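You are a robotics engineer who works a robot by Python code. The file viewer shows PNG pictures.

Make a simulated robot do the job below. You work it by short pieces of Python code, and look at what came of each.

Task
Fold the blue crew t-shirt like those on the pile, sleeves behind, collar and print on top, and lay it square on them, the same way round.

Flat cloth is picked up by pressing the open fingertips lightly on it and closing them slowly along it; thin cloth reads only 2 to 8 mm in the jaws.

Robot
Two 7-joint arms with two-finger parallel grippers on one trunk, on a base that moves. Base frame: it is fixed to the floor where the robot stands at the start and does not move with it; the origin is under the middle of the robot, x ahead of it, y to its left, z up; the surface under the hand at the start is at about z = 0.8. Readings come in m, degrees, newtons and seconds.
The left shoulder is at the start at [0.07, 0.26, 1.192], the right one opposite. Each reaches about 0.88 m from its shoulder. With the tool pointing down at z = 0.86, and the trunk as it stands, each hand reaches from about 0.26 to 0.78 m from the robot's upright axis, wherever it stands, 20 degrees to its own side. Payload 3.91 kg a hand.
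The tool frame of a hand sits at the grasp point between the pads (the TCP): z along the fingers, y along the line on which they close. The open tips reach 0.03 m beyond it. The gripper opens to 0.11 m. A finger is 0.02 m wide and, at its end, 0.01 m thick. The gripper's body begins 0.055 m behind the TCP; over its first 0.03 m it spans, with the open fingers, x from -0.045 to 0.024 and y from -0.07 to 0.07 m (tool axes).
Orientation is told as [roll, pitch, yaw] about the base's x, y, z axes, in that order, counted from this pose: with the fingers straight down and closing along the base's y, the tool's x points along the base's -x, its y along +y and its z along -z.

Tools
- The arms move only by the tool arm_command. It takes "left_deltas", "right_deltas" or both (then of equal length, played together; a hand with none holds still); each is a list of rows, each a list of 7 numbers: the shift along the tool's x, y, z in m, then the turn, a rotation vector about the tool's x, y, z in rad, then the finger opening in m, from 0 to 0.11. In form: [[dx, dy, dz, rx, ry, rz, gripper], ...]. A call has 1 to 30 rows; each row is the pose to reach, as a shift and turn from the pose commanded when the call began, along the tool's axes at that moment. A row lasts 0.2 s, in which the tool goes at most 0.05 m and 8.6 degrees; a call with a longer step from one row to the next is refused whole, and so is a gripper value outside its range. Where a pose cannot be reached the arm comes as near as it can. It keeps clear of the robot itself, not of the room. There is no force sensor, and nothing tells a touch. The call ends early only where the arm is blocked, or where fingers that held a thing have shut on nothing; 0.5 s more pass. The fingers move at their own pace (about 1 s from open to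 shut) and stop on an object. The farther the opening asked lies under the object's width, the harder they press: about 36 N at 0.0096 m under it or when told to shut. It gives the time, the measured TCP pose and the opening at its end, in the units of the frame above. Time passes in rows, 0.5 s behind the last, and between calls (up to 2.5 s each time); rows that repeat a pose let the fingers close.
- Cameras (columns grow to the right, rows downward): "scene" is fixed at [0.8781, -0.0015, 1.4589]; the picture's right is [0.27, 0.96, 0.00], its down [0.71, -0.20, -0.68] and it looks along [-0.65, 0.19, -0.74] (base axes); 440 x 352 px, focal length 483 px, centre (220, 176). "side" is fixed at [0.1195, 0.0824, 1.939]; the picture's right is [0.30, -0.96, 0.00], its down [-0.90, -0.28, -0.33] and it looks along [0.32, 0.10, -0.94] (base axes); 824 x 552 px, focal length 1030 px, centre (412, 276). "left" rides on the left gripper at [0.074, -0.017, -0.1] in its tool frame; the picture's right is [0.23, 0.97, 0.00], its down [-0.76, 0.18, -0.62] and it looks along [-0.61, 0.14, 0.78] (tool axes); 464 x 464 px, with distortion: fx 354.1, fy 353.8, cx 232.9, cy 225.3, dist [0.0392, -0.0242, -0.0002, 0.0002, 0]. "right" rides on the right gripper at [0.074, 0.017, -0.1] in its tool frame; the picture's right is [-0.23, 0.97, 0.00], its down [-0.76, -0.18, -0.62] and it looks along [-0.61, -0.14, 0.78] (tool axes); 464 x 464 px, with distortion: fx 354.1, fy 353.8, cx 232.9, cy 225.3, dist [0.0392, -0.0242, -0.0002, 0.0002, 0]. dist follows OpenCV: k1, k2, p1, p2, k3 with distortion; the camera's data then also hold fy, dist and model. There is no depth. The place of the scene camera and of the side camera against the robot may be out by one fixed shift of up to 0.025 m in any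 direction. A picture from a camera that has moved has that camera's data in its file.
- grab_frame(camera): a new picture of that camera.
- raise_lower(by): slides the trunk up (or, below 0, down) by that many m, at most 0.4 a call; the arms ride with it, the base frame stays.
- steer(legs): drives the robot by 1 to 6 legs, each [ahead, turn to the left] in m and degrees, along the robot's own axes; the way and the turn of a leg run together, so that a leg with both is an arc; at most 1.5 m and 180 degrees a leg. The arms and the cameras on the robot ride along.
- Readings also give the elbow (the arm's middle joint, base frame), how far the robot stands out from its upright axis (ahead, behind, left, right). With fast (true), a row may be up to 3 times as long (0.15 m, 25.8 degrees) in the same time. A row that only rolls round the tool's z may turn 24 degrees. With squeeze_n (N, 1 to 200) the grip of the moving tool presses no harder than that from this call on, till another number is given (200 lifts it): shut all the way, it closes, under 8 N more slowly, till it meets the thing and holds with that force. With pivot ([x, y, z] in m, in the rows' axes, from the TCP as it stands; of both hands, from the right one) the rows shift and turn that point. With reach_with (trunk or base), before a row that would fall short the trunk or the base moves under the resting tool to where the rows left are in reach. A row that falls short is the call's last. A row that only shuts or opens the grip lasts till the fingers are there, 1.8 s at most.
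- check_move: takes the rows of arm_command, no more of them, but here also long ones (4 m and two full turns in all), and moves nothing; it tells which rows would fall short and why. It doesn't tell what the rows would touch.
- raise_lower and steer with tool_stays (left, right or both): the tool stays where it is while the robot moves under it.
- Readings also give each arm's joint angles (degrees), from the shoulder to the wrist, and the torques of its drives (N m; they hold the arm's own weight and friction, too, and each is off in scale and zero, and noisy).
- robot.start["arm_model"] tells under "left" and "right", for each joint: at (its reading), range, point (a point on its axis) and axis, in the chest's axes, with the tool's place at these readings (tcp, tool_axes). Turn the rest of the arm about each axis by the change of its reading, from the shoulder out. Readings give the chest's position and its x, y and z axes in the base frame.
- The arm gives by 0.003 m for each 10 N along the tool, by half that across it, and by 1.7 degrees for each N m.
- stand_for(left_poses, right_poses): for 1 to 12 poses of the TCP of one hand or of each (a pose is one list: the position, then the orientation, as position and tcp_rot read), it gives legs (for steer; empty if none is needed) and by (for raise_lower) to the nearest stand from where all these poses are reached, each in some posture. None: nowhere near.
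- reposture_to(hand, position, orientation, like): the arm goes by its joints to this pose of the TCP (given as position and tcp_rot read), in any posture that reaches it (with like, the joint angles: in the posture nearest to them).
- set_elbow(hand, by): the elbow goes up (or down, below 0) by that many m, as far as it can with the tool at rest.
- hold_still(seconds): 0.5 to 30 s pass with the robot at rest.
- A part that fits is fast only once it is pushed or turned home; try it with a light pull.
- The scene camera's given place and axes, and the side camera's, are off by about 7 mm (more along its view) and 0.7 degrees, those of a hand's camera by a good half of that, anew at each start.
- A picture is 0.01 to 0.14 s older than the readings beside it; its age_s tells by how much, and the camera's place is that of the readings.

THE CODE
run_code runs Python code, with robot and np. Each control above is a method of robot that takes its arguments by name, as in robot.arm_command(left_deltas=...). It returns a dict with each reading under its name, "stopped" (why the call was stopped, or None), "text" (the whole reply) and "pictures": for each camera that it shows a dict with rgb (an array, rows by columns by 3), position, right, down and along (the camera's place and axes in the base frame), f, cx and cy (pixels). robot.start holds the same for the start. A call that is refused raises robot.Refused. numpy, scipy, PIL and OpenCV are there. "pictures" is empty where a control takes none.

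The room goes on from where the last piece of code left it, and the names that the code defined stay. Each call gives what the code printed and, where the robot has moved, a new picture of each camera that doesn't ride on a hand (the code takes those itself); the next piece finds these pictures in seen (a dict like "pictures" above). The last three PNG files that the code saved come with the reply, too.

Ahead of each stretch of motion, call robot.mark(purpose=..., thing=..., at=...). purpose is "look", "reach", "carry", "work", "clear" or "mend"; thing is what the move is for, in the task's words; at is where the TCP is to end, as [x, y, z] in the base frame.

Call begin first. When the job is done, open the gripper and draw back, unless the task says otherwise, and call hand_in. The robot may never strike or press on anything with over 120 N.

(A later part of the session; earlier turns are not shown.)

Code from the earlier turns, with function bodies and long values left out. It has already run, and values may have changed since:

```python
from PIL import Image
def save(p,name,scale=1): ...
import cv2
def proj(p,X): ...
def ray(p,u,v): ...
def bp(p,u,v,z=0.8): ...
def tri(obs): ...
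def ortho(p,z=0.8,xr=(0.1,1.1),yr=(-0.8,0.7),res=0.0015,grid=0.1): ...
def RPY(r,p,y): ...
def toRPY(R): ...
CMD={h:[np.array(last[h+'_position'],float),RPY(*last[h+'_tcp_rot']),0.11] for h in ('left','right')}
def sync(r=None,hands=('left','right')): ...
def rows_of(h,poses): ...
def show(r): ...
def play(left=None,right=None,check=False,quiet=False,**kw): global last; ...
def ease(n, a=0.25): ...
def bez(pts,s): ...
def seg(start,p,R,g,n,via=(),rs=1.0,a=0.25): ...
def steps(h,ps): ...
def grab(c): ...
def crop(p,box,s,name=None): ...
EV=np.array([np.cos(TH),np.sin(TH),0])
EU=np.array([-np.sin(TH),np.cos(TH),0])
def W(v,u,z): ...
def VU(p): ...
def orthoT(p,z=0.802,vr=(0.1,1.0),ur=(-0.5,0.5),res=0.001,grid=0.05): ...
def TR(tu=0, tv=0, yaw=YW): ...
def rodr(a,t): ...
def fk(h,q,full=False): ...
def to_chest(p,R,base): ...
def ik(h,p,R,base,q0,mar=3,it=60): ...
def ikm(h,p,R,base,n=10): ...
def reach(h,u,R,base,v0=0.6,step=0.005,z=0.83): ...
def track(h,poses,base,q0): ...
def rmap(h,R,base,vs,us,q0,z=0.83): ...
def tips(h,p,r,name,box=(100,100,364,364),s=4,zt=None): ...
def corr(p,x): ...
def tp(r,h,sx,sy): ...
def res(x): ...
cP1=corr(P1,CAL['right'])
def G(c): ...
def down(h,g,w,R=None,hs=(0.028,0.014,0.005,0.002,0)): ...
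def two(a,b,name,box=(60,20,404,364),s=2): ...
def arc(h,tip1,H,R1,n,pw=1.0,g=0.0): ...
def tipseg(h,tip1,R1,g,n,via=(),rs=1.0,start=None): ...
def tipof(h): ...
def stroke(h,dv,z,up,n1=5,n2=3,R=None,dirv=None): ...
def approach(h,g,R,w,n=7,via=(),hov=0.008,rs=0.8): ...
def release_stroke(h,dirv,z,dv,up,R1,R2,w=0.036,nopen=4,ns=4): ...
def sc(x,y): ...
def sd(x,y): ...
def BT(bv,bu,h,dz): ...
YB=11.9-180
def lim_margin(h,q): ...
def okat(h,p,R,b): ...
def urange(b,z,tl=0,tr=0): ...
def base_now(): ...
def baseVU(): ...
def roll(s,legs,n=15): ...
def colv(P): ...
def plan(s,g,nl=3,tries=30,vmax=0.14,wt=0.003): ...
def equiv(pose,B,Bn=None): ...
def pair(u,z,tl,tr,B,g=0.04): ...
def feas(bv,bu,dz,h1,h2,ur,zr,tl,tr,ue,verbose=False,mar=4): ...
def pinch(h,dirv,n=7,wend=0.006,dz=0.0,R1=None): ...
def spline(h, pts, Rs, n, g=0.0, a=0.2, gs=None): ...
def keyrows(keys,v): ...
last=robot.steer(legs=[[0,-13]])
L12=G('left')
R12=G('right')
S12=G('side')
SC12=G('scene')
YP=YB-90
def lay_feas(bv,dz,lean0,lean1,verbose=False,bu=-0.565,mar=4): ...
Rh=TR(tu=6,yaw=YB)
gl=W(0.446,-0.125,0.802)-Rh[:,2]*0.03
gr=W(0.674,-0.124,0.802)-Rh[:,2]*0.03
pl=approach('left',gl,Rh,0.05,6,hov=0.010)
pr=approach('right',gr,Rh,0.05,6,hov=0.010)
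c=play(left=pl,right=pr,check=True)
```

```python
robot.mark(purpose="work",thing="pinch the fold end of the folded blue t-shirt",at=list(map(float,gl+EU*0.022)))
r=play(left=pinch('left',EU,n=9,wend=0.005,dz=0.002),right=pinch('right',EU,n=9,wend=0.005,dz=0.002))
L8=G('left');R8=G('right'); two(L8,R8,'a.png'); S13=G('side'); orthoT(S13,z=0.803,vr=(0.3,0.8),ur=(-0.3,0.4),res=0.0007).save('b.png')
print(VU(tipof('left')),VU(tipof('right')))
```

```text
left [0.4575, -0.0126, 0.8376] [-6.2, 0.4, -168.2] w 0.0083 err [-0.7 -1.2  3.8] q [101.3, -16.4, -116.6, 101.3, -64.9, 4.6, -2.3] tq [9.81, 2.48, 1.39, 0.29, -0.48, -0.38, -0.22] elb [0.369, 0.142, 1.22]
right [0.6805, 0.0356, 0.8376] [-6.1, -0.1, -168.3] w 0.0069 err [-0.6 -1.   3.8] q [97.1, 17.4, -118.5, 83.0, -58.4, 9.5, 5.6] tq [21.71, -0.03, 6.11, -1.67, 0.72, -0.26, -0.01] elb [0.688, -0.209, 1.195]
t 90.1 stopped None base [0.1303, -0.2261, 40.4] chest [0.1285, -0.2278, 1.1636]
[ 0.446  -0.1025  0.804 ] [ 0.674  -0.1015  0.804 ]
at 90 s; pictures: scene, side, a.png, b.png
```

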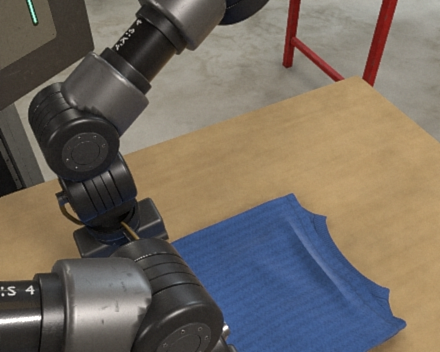

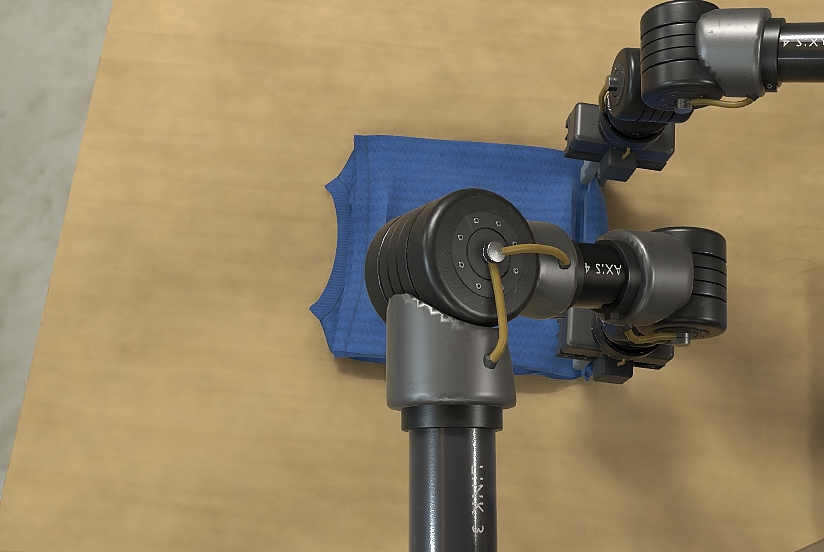

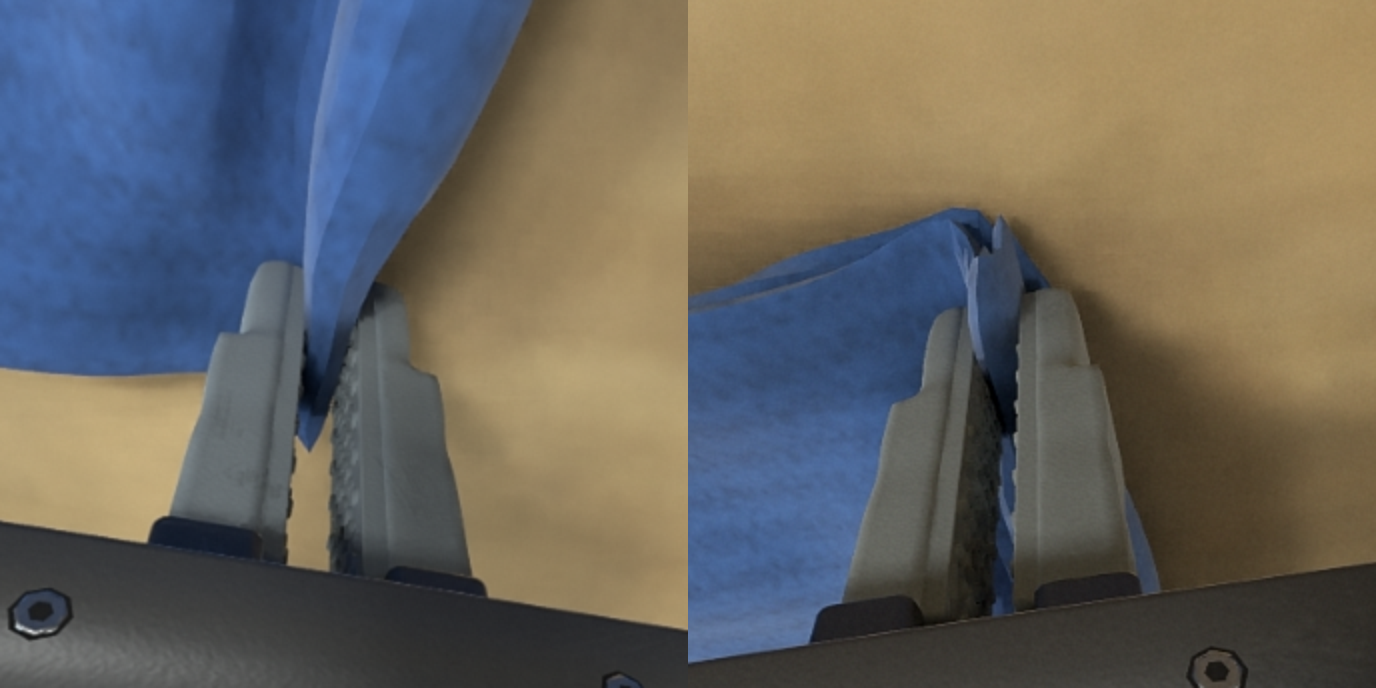

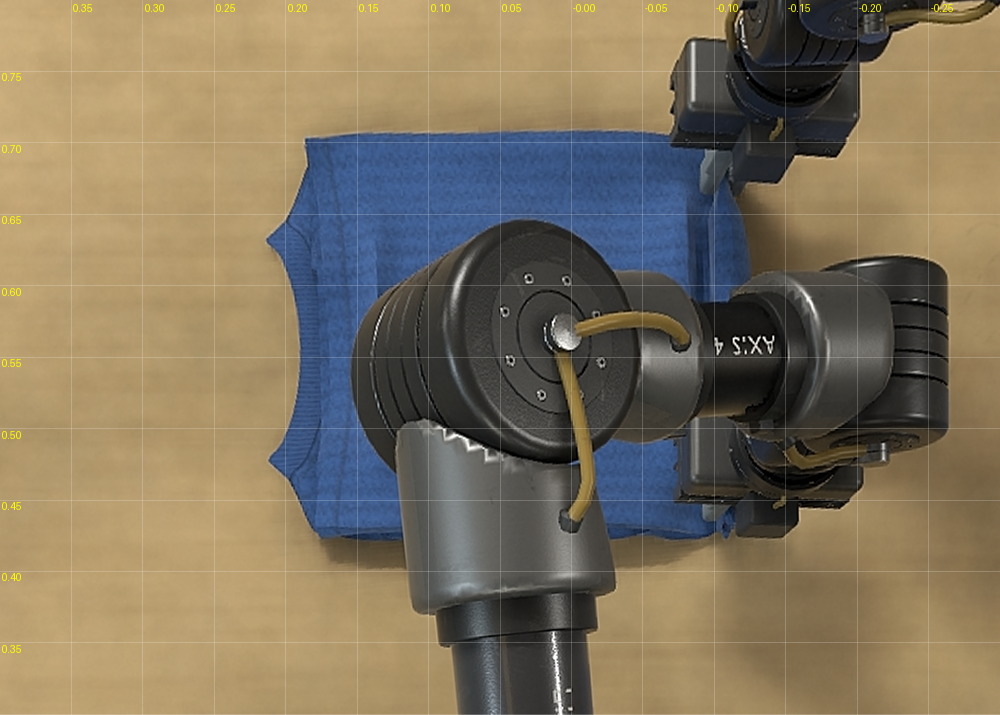

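```python
from scipy.interpolate import PchipInterpolator
HS=0.114
def pairpose(mid,ang,lean,g=0.0):
    Q=rodr([0,0,1],np.radians(ang)); R=Q@TR(tu=lean,yaw=YB); d=Q@EV
    return (mid-d*HS-R[:,2]*0.03,R,g),(mid+d*HS-R[:,2]*0.03,R,g)
def pairpath(keys,n,a=0.15,wa=0.002):
    K=np.array(keys,float); D=np.diff(K,axis=0); d=np.r_[0,np.cumsum(np.sqrt((D[:,:3]**2).sum(1)+(wa*D[:,3])**2))]; d/=d[-1]
    cs=PchipInterpolator(d,K); o=[pairpose(W(*k[:3]),k[3],k[4]) for k in cs(np.clip(ease(n,a),0,1))]
    return [x[0] for x in o],[x[1] for x in o]
bv,bu,bh=baseVU(); e=(bv+0.28*np.cos(np.radians(bh)),bu+0.28*np.sin(np.radians(bh)))
keys=[(0.56,-0.102,0.805,0,6),(0.56,-0.078,0.90,0,5),(0.56,-0.04,1.02,0,3),(0.556,-0.02,1.125,-2,0),(0.50,-0.04,1.19,-22,-7),(e[0],e[1],1.21,bh-90,-20)]
pl,pr=pairpath(keys,30)
print(steps('left',pl),steps('right',pr))
c=play(left=pl,right=pr,check=True)
if 'every row is in reach' in c['text']:
    robot.mark(purpose="carry",thing="folded blue t-shirt",at=list(map(float,pl[-1][0])))
    r=play(left=pl,right=pr)
    L14=G('left');R14=G('right'); two(L14,R14,'a.png',box=(0,0,464,364)); SC14=G('scene'); save(SC14,'c.png',2)
```

```text
(np.float64(0.026727057810411913), np.float64(6.6731853981248355)) (np.float64(0.03236291235003193), np.float64(6.6731853981248355))
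right hand would fall short: row 18 (row 18: joint 3 at its end (1 is at the shoulder); short by 0.031 m and 7.0 degrees; another posture of the arm reaches the last pose; with reach_with the robot looks for a place from which the rows are in reach)
at 90 s; pictures: scene, side
```

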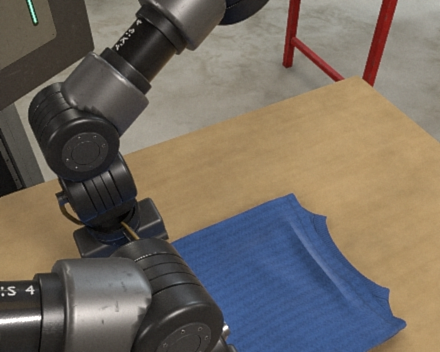

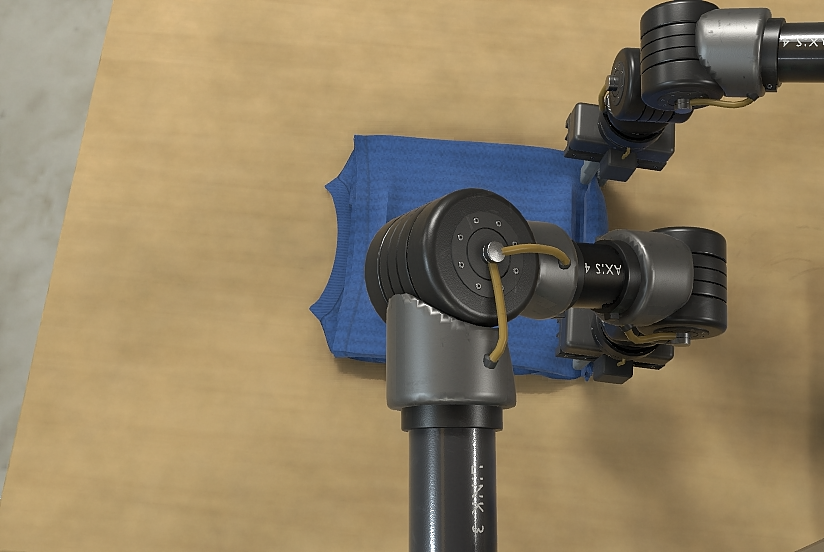

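```python
keys=[(0.56,-0.102,0.805,0,6),(0.56,-0.085,0.90,0,6),(0.56,-0.062,1.02,0,6),(0.554,-0.055,1.125,-3,4),(0.495,-0.065,1.185,-24,-5),(e[0],e[1],1.21,bh-90,-20)]
pl,pr=pairpath(keys,30)
print(steps('left',pl),steps('right',pr))
c=play(left=pl,right=pr,check=True)
if 'every row is in reach' in c['text']:
    robot.mark(purpose="carry",thing="folded blue t-shirt",at=list(map(float,pl[-1][0])))
    r=play(left=pl,right=pr)
    L14=G('left');R14=G('right'); two(L14,R14,'a.png',box=(0,0,464,364)); SC14=G('scene'); save(SC14,'c.png',2)
```

```text
(np.float64(0.025636252613952103), np.float64(7.143739348518782)) (np.float64(0.030515944689699235), np.float64(7.143739348518782))
every row is in reach
left [0.2765, 0.0494, 1.238] [19.9, 0.0, 130.5] w 0.0073 err [-1.   0.6 -0.2] q [149.8, 21.6, -100.3, 117.0, -62.0, 74.2, -70.7] tq [5.89, -0.53, 2.97, -4.36, 0.05, 0.25, -0.21] elb [0.087, 0.223, 1.474]
right [0.4251, -0.1241, 1.2378] [19.9, -0.1, 130.5] w 0.0066 err [-0.1  0.7 -0.4] q [147.0, 21.0, -96.4, 116.1, -67.4, 73.4, 107.0] tq [13.06, 0.82, 4.7, -6.01, 0.3, 0.67, -0.01] elb [0.574, -0.332, 1.467]
t 96.7 stopped None base [0.1304, -0.2261, 40.4] chest [0.1296, -0.2262, 1.163]
at 97 s; pictures: scene, side, a.png, c.png
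```

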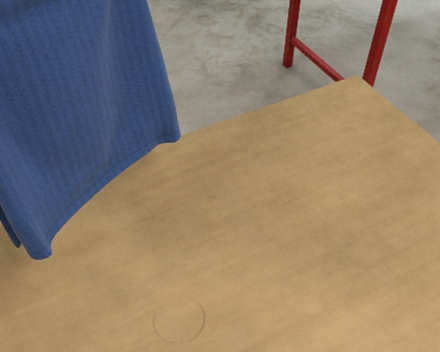

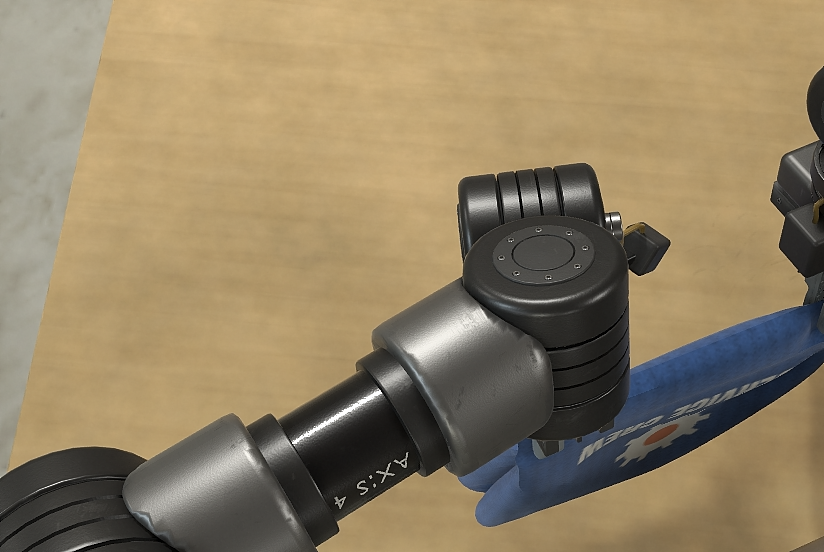

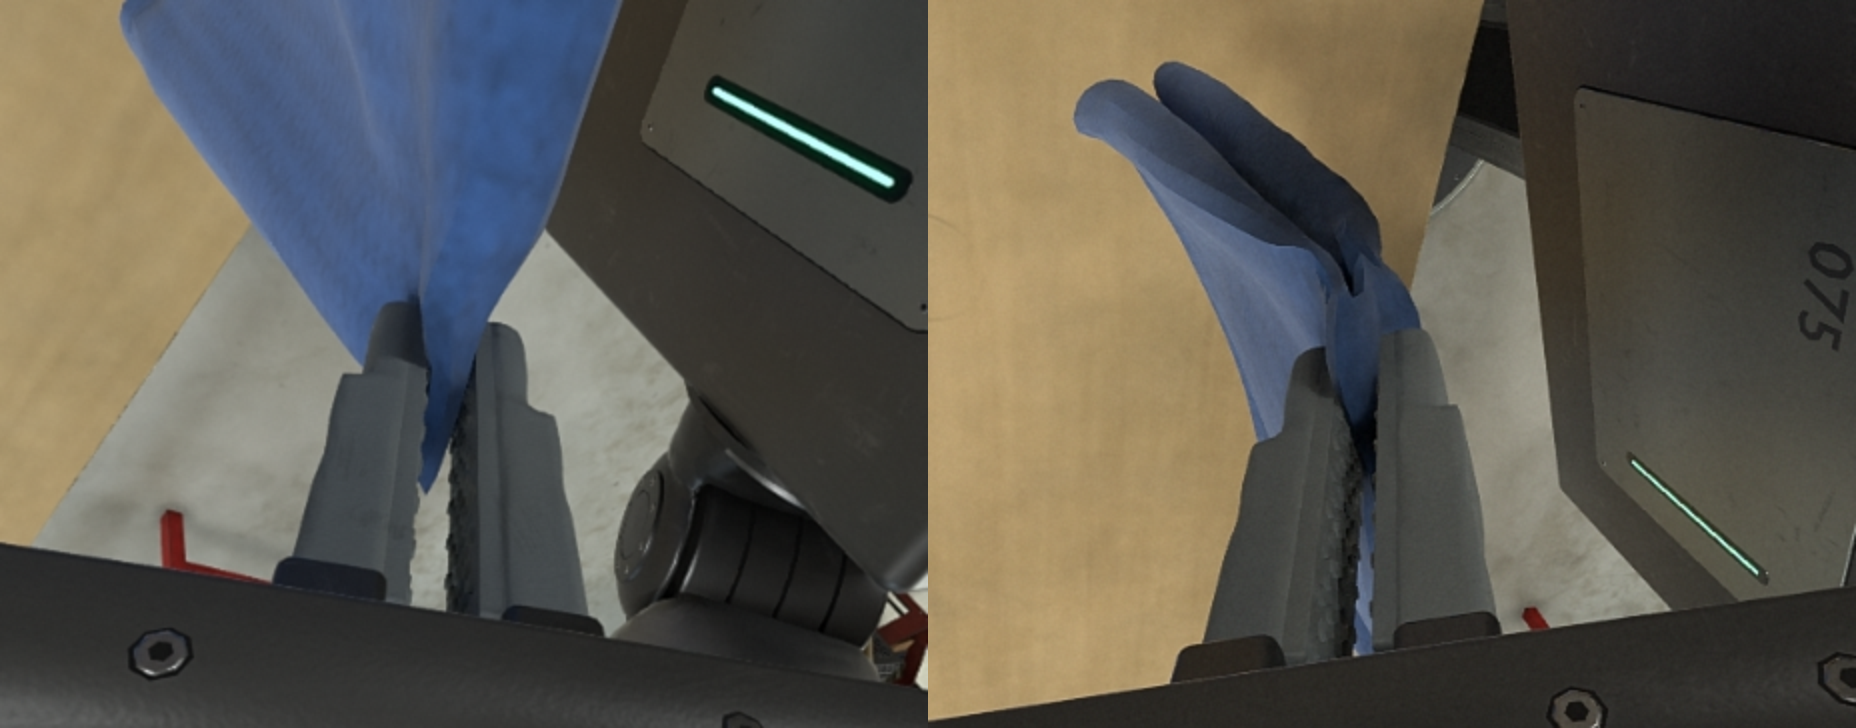

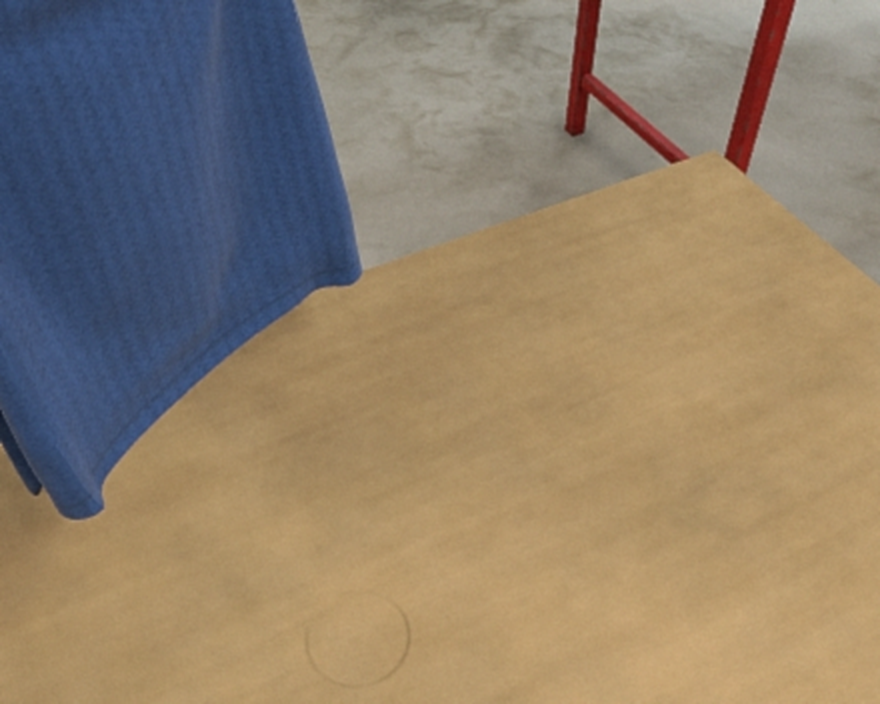

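```python
S14=G('side')
def rel(X):
    x,y,hd,_=base_now(); return np.round(rodr([0,0,1],-np.radians(hd))@(X-[x,y,0]),3)
for n,o in [('hem right',[(R14,80,52),(SC14,44,257)]),('shoulder right',[(R14,118,36),(SC14,18,247)]),('hem left',[(L14,63,8),(SC14,178,139),(S14,462,475)])]:
    X,e_=tri(o); print(n,rel(X),e_)
print(rel(tipof('left')),rel(tipof('right')))
for nl in (2,3):
    for b in plan(baseVU(),np.array([-0.03,-0.565,0]),nl,tries=14,vmax=0.135): print(nl,b)
crop(S14,(440,260,824,552),3,'a.png')
```

```text
hem right [ 0.323 -0.142  0.917] [array([-0.7, -3.2]), array([ 1.8, -1.4])]
shoulder right [ 0.282 -0.148  0.915] [array([-1.2, -6.2]), array([ 3.6, -2.5])]
hem left [0.325 0.135 0.904] [array([14., 11.]), array([0. , 2.6]), array([  0.1, -11.6])]
[0.28  0.114 1.21 ] [ 0.28  -0.114  1.21 ]
2 (np.float64(0.785), [[-0.3676, 84.43], [-0.0005, -112.93]])
3 (np.float64(0.649), [[-0.1145, 57.83], [-0.2348, -20.22], [0.0047, -66.11]])
at 98 s; pictures: a.png
```

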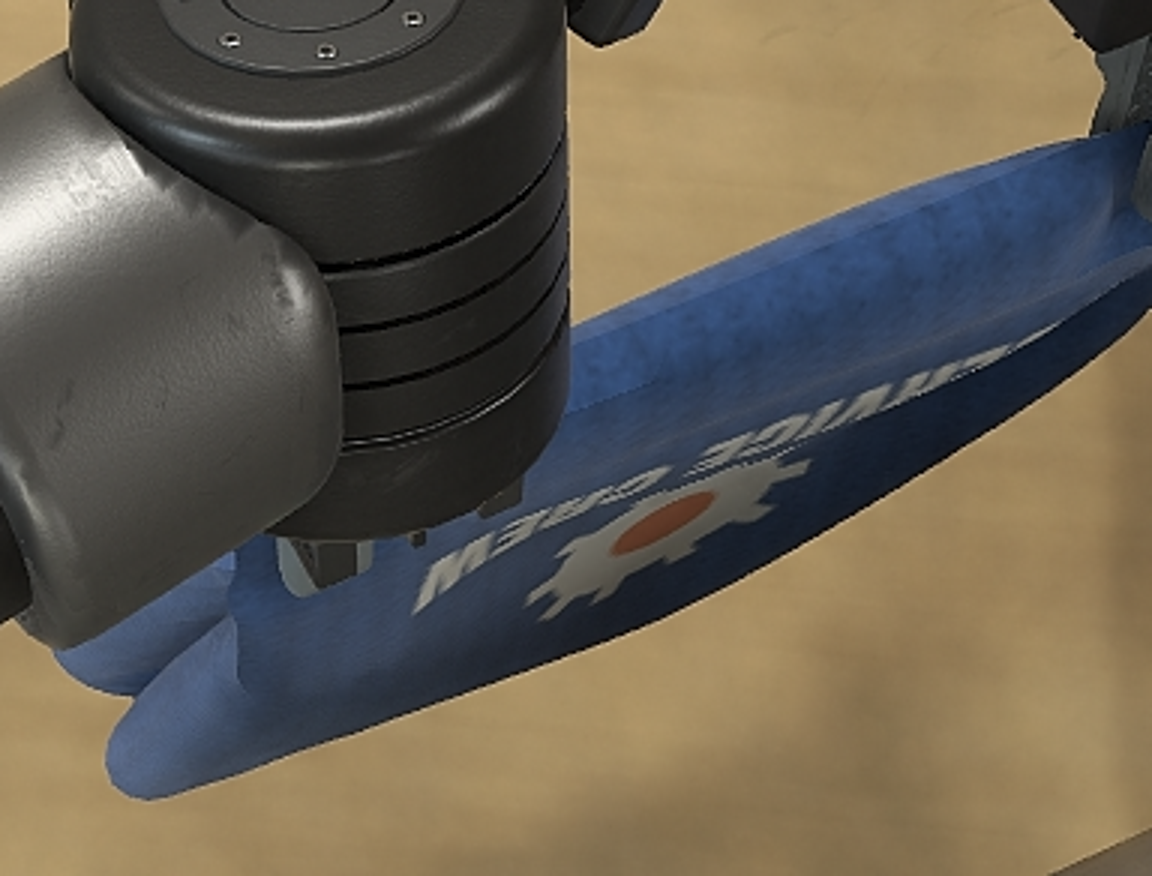

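```python
legs=[[-0.113,57.8],[-0.235,-20.2],[0.0,-66.1]]
P=roll(baseVU(),legs); print(np.round(P[-1],3),colv(P).max())
robot.mark(purpose="carry",thing="folded blue t-shirt",at=list(map(float,W(0.25,-0.451,1.238))))
last=robot.steer(legs=legs); sync(); show(last); print(baseVU(),VU(tipof('left')),VU(tipof('right')))
L15=G('left');R15=G('right'); two(L15,R15,'a.png',box=(0,0,464,364))
```

```text
[-0.033 -0.566  0.   ] 0.12495586876315548
left [0.3429, -0.3916, 1.2374] [20.0, 0.1, 101.3] w 0.0069 err [0. 0. 0.] q [149.7, 21.5, -100.4, 117.0, -62.0, 74.2, -71.1] tq [5.9, 0.22, 3.04, -4.34, 0.1, 0.19, -0.24] elb [0.2609, -0.149, 1.474]
right [0.3884, -0.6152, 1.2382] [19.9, -0.1, 101.3] w 0.0066 err [0. 0. 0.] q [146.8, 21.2, -96.0, 116.2, -67.4, 73.4, 107.6] tq [14.02, 0.99, 4.77, -5.93, 0.2, 0.63, 0.02] elb [0.42, -0.87, 1.466]
t 105.0 stopped None base [0.0824, -0.5598, 11.1] chest [0.081, -0.562, 1.163]
[-0.03480396 -0.56476055 -0.8       ] [ 0.24452062 -0.45383329  1.20920926] [ 0.24298576 -0.68191227  1.2099914 ]
at 105 s; pictures: scene, side, a.png
```

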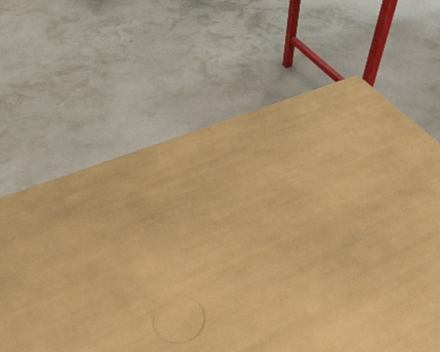

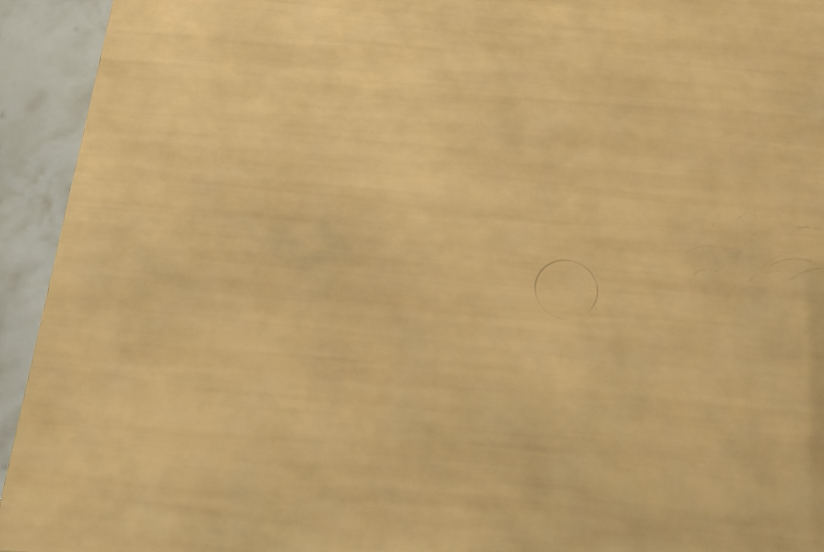

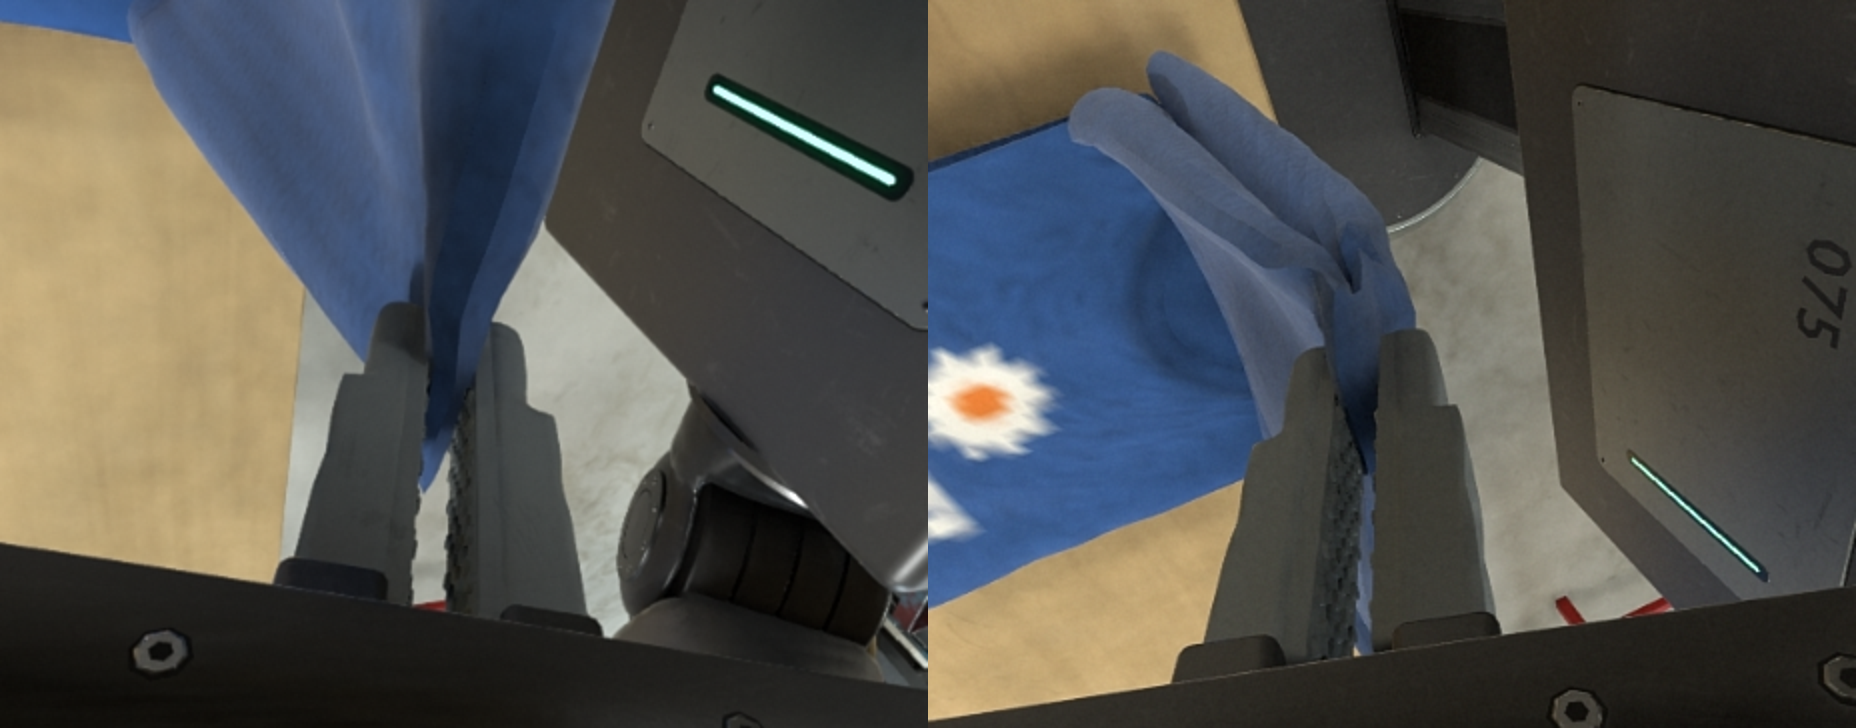

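```python
def orange(p):
    a=p['rgb'].astype(float); m=(a[...,0]>180)&(a[...,0]-a[...,2]>120)&(a[...,0]-a[...,1]>65)
    n,lab,st_,ce=cv2.connectedComponentsWithStats(m.astype(np.uint8)); k=1+np.argmax(st_[1:,4]); return ce[k],st_[k,4]
o1=orange(cP1);o2=orange(R15);print(o1,o2)
X,e_=tri([(cP1,*o1[0]),(R15,*o2[0])]); print(VU(X),e_); zp=X[2]
a=orthoT(R15,z=zp,vr=(0.15,0.65),ur=(-0.8,-0.33),res=0.0008,grid=0.05); b=orthoT(cP1,z=zp,vr=(0.15,0.65),ur=(-0.8,-0.33),res=0.0008,grid=0.05)
im=Image.new('RGB',(a.width*2,a.height)); im.paste(a,(0,0)); im.paste(b,(a.width,0)); im.save('a.png')
for uv in [(0,83),(70,61),(0,302),(150,242)]: print(np.round(VU(bp(R15,*uv,zp-0.003)),4))
```

```text
(array([265.84649123, 163.14035088]), np.int32(228)) (array([ 25.77697842, 200.83453237]), np.int32(278))
[ 0.44089055 -0.558712    0.84555789] [array([-0.4, -0.1]), array([-0.5,  0.1])]
[ 0.3858 -0.6977  0.8426]
[ 0.3052 -0.6964  0.8426]
[ 0.5632 -0.4201  0.8426]
[ 0.3211 -0.4147  0.8426]
at 105 s; pictures: a.png
```

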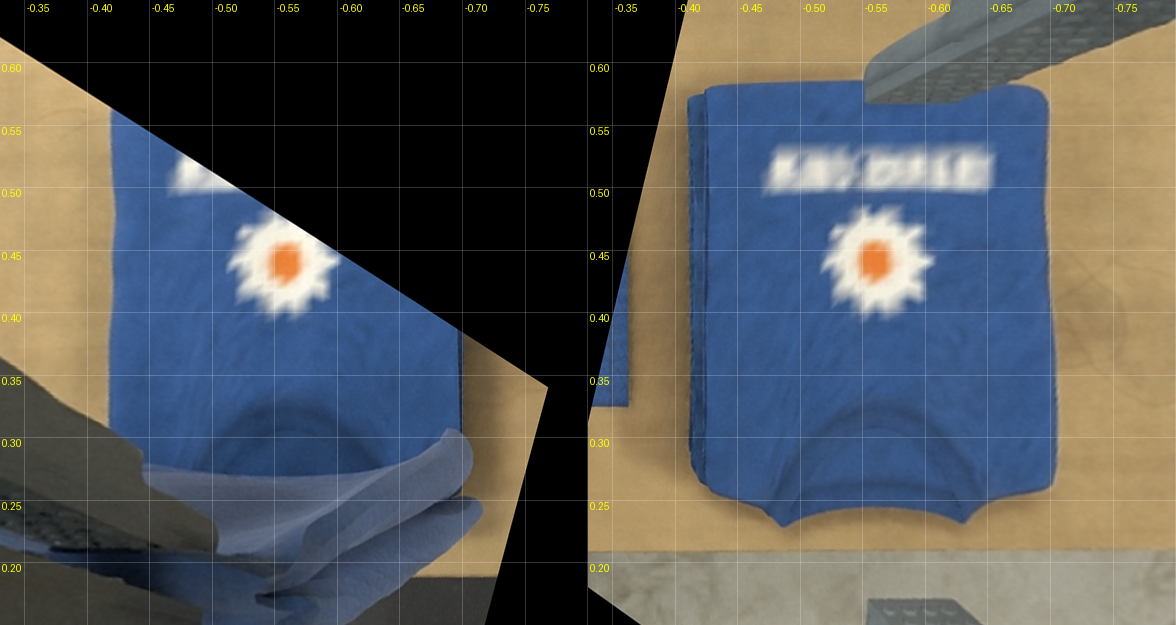

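```python
m=VU((tipof('left')+tipof('right'))/2); UC=-0.561
keys=[(m[0],m[1],m[2],-90.5,-20),(0.212,UC-0.002,1.185,-90,-22),(0.202,UC,1.152,-90,-23),(0.222,UC,1.132,-90,-23),(0.26,UC,1.113,-90,-22),(0.325,UC,1.056,-90,-22),(0.405,UC,0.98,-90,-22),(0.472,UC,0.914,-90,-22),(0.505,UC,0.882,-90,-22),(0.533,UC,0.867,-90,-22)]
pl,pr=pairpath(keys,30,a=0.12)
print(steps('left',pl),steps('right',pr))
c=play(left=pl,right=pr,check=True)
if 'every row is in reach' in c['text']:
    robot.mark(purpose="carry",thing="folded blue t-shirt onto the pile",at=list(map(float,pl[-1][0])))
    r=play(left=pl,right=pr)
    L16=G('left');R16=G('right'); save(L16,'a.png',2); save(R16,'b.png',2)
```

```text
(np.float64(0.021237487271912457), np.float64(0.7725674394992152)) (np.float64(0.021237487271912457), np.float64(0.7725674394992152))
every row is in reach
left [0.6212, -0.327, 0.8988] [22.5, -0.2, 101.9] w 0.0079 err [-3.5 -1.8  4. ] q [103.8, -4.8, -141.6, 55.7, -65.0, 59.5, -122.7] tq [16.13, 0.37, 0.09, -3.32, 0.31, -1.21, -0.17] elb [0.471, -0.271, 1.228]
right [0.6672, -0.5491, 0.8996] [22.6, 0.1, 101.8] w 0.0073 err [-4.5 -0.8  4.8] q [103.7, -8.5, -144.4, 53.3, -62.2, 63.0, 59.1] tq [23.34, 2.84, 2.23, -5.23, 0.93, -1.41, 0.02] elb [0.546, -0.66, 1.226]
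t 112.7 stopped None base [0.0823, -0.5598, 11.1] chest [0.0775, -0.5635, 1.1623]
at 113 s; pictures: scene, side, a.png, b.png
```

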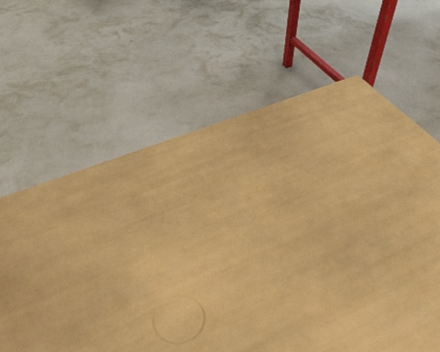

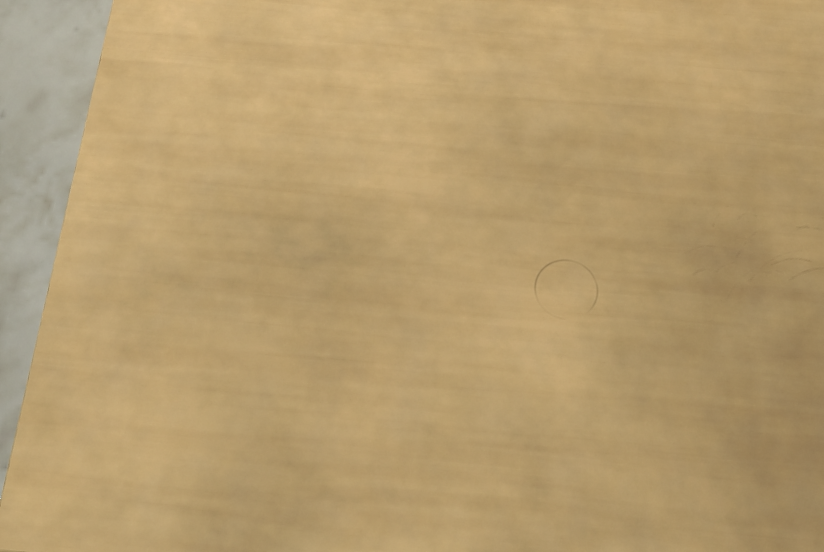

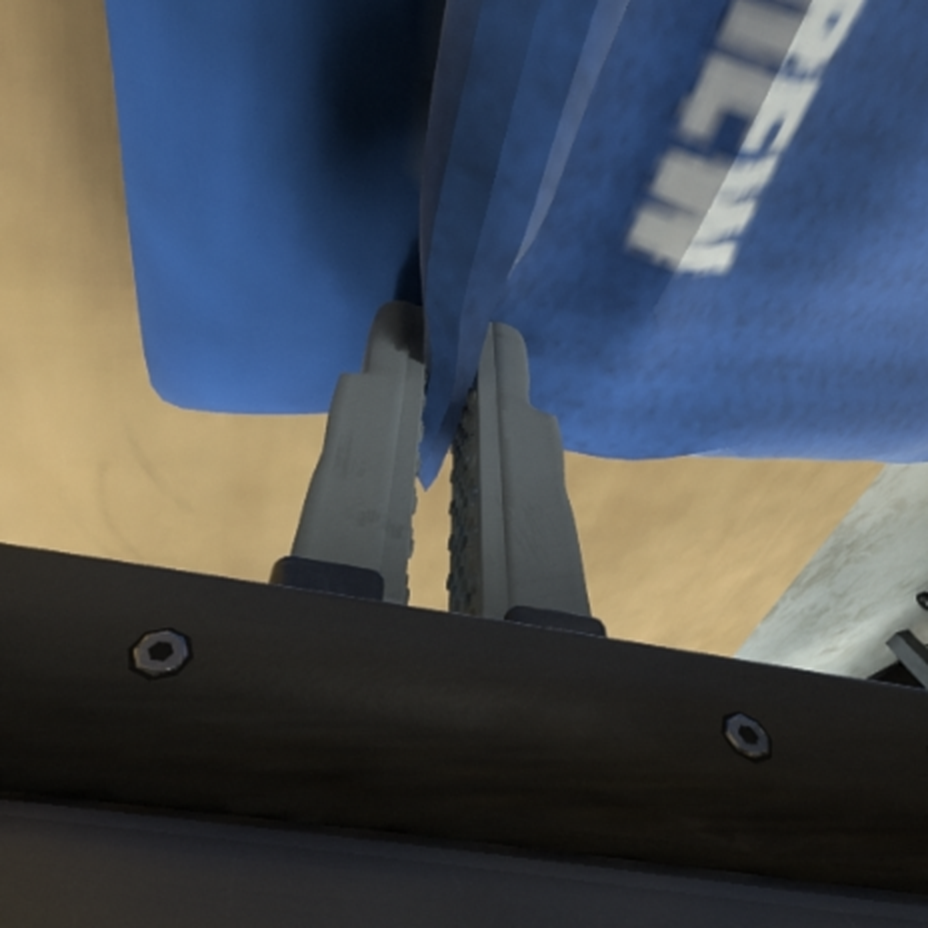

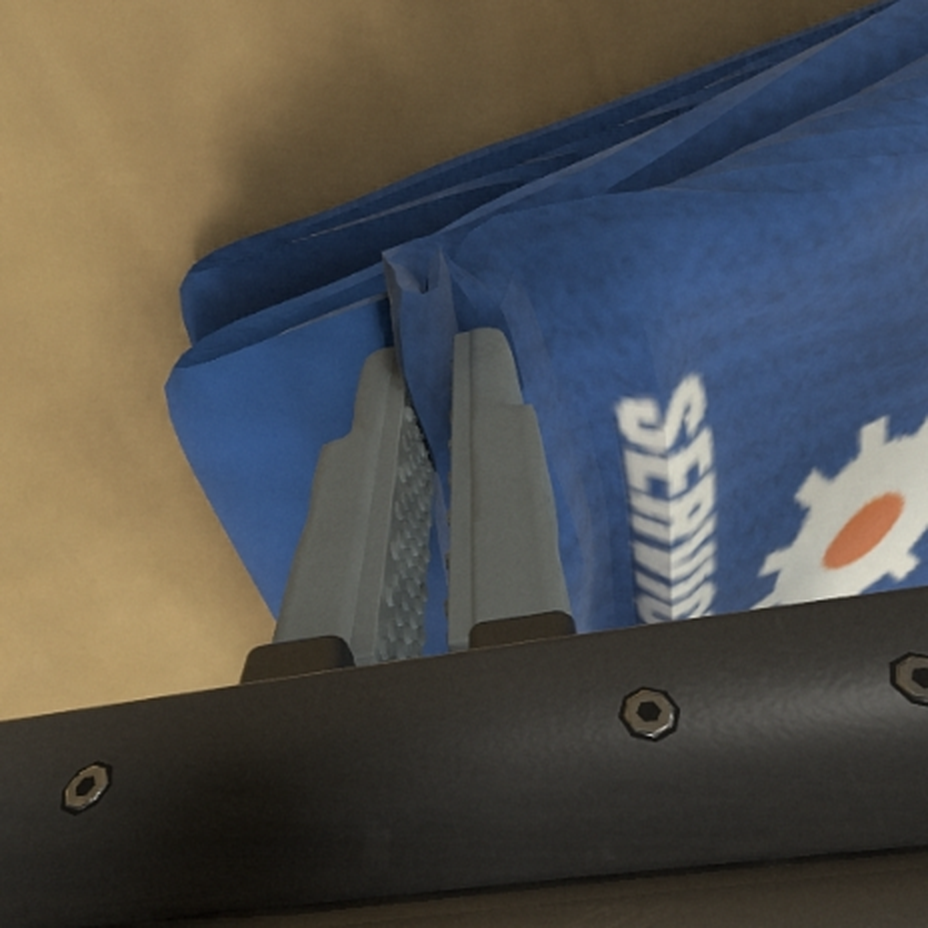

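```python
o3=orange(R16); print(o3)
for z in (0.86,0.87,0.88,0.89): print(z,'orange',np.round(VU(bp(R16,*o3[0],z)),4),'S',np.round(VU(bp(R16,330,195,z)),4),'W',np.round(VU(bp(L16,340,135,z)),4))
for z in (0.84,0.85,0.86):
    print(z,'pile far edge L',[np.round(VU(bp(L16,*uv,z)),3).tolist() for uv in [(53,0),(63,120),(76,192),(110,206)]],'R',[np.round(VU(bp(R16,*uv,z)),3).tolist() for uv in [(83,195),(137,307),(88,184)]])
for h in ('left','right'): print(h,VU(np.array(last[h+'_position'])+RPY(*last[h+'_tcp_rot'])[:,2]*0.03))
a=orthoT(R16,z=0.872,vr=(0.2,0.65),ur=(-0.75,-0.37),res=0.0007,grid=0.05); b=orthoT(L16,z=0.872,vr=(0.2,0.65),ur=(-0.75,-0.37),res=0.0007,grid=0.05)
im=Image.new('RGB',(a.width*2,a.height)); im.paste(b,(0,0)); im.paste(a,(a.width,0)); im.save('a.png')
```

```text
Traceback (most recent call last):
  File "code56", line 2, in <module>
    o3=orange(R16); print(o3)
  File "code54", line 4, in orange
    n,lab,st_,ce=cv2.connectedComponentsWithStats(m.astype(np.uint8)); k=1+np.argmax(st_[1:,4]); return ce[k],st_[k,4]
                                                                           ~~~~~~~~~^^^^^^^^^^^
ValueError: attempt to get argmax of an empty sequence
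at 113 s; pictures: none, as the robot has not moved
```

```python
def orange(p):
    a=p['rgb'].astype(float); m=(a[...,0]>1.35*a[...,1])&(a[...,0]>1.7*a[...,2])&(a[...,0]>110)
    n,lab,st_,ce=cv2.connectedComponentsWithStats(m.astype(np.uint8)); k=1+np.argmax(st_[1:,4]); return ce[k],st_[k,4]
o3=orange(R16); print(o3)
for z in (0.86,0.87,0.88,0.89): print(z,'orange',np.round(VU(bp(R16,*o3[0],z)),4),'S',np.round(VU(bp(R16,330,195,z)),4),'W',np.round(VU(bp(L16,340,135,z)),4))
for z in (0.84,0.85,0.86):
    print(z,'pile far edge L',[np.round(VU(bp(L16,*uv,z)),3).tolist() for uv in [(53,0),(63,120),(76,192),(110,206)]],'R',[np.round(VU(bp(R16,*uv,z)),3).tolist() for uv in [(83,195),(137,307),(88,184)]])
for h in ('left','right'): print(h,VU(np.array(last[h+'_position'])+RPY(*last[h+'_tcp_rot'])[:,2]*0.03))
a=orthoT(R16,z=0.872,vr=(0.2,0.65),ur=(-0.75,-0.37),res=0.0007,grid=0.05); b=orthoT(L16,z=0.872,vr=(0.2,0.65),ur=(-0.75,-0.37),res=0.0007,grid=0.05)
im=Image.new('RGB',(a.width*2,a.height)); im.paste(b,(0,0)); im.paste(a,(a.width,0)); im.save('a.png')
```

```text
(array([431.475     , 265.07941176]), np.int32(680))
0.86 orange [ 0.3892 -0.5365  0.86  ] S [ 0.4683 -0.6384  0.86  ] W [ 0.4662 -0.4637  0.86  ]
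0.87 orange [ 0.4014 -0.5524  0.87  ] S [ 0.4746 -0.6468  0.87  ] W [ 0.4762 -0.4685  0.87  ]
0.88 orange [ 0.4135 -0.5684  0.88  ] S [ 0.4809 -0.6552  0.88  ] W [ 0.4862 -0.4733  0.88  ]
0.89 orange [ 0.4256 -0.5843  0.89  ] S [ 0.4872 -0.6636  0.89  ] W [ 0.4962 -0.4781  0.89  ]
0.84 pile far edge L [[0.586, -0.494, 0.84], [0.585, -0.454, 0.84], [0.582, -0.42, 0.84], [0.567, -0.412, 0.84]] R [[0.58, -0.682, 0.84], [0.587, -0.606, 0.84], [0.576, -0.686, 0.84]]
0.85 pile far edge L [[0.586, -0.496, 0.85], [0.586, -0.459, 0.85], [0.582, -0.428, 0.85], [0.569, -0.419, 0.85]] R [[0.578, -0.686, 0.85], [0.584, -0.616, 0.85], [0.575, -0.69, 0.85]]
0.86 pile far edge L [[0.586, -0.498, 0.86], [0.586, -0.464, 0.86], [0.583, -0.435, 0.86], [0.57, -0.427, 0.86]] R [[0.577, -0.691, 0.86], [0.582, -0.625, 0.86], [0.573, -0.694, 0.86]]
left [ 0.52894051 -0.44796973  0.87108378]
right [ 0.52810555 -0.67490693  0.87190374]
at 113 s; pictures: a.png
```

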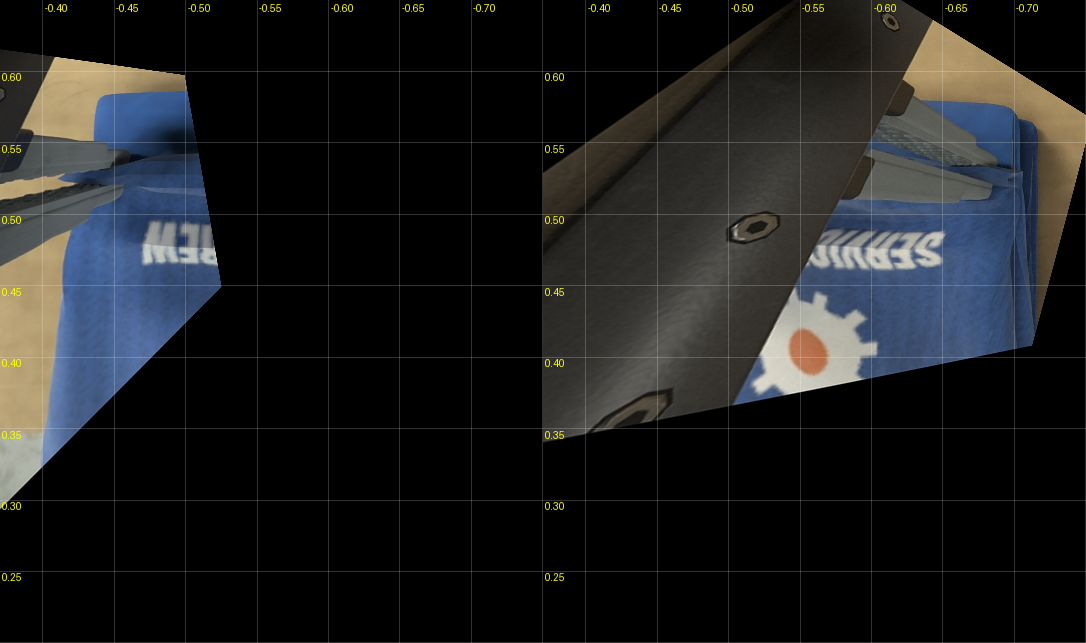

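```python
def keyrows2(keys,u):
    out=[]
    for v,z,tv,w in keys:
        R=TR(tv=tv,yaw=YP); out.append((W(v,u,z)-R[:,2]*0.03,R,w))
    return out
ks=[(0.532,0.874,-21,0),(0.536,0.878,-19,0),(0.543,0.879,-17,0),(0.550,0.879,-15,0),(0.554,0.878,-14,0),
    (0.557,0.878,-13,0.014),(0.561,0.879,-10,0.022),(0.565,0.880,-7,0.029),(0.569,0.880,-4,0.036),
    (0.580,0.880,-1,0.036),(0.592,0.880,2,0.036),(0.604,0.880,4,0.036),(0.616,0.881,6,0.036),(0.624,0.893,7,0.036),(0.624,0.918,6,0.036),(0.618,0.94,4,0.036)]
pl=keyrows2(ks,UC+HS); pr=keyrows2(ks,UC-HS)
print(steps('left',pl),steps('right',pr))
c=play(left=pl,right=pr,check=True)
if 'every row is in reach' in c['text']:
    robot.mark(purpose="carry",thing="folded blue t-shirt square on the pile",at=list(map(float,pl[4][0])))
    r=play(left=pl[:5],right=pr[:5])
    L17=G('left');R17=G('right'); two(L17,R17,'a.png',box=(0,0,464,364))
    o3=orange(R17)
    for z in (0.87,0.88,0.89): print(z,'orange',np.round(VU(bp(R17,*o3[0],z)),4))
```

```text
(np.float64(0.02506467163776378), np.float64(3.0000000000000004)) (np.float64(0.02506467163776378), np.float64(3.0000000000000004))
every row is in reach
left [0.6409, -0.3225, 0.9078] [14.1, -0.1, 102.0] w 0.0069 err [-0.5 -0.8  0.7] q [106.0, -0.6, -135.0, 61.6, -63.4, 47.2, -118.0] tq [18.13, 1.01, 1.34, -2.9, -0.07, -0.3, -0.14] elb [0.466, -0.247, 1.246]
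right [0.6872, -0.5455, 0.9077] [14.4, 0.0, 102.0] w 0.0066 err [-1.2 -0.7  0.6] q [104.7, -4.3, -134.7, 56.8, -65.9, 49.0, 59.4] tq [26.15, 1.94, 3.44, -4.9, 0.22, -0.03, 0.04] elb [0.552, -0.682, 1.238]
t 117.0 stopped None base [0.0825, -0.5598, 11.1] chest [0.0805, -0.5627, 1.163]
0.87 orange [ 0.4333 -0.5538  0.87  ]
0.88 orange [ 0.4427 -0.5685  0.88  ]
0.89 orange [ 0.4521 -0.5833  0.89  ]
at 117 s; pictures: scene, side, a.png
```

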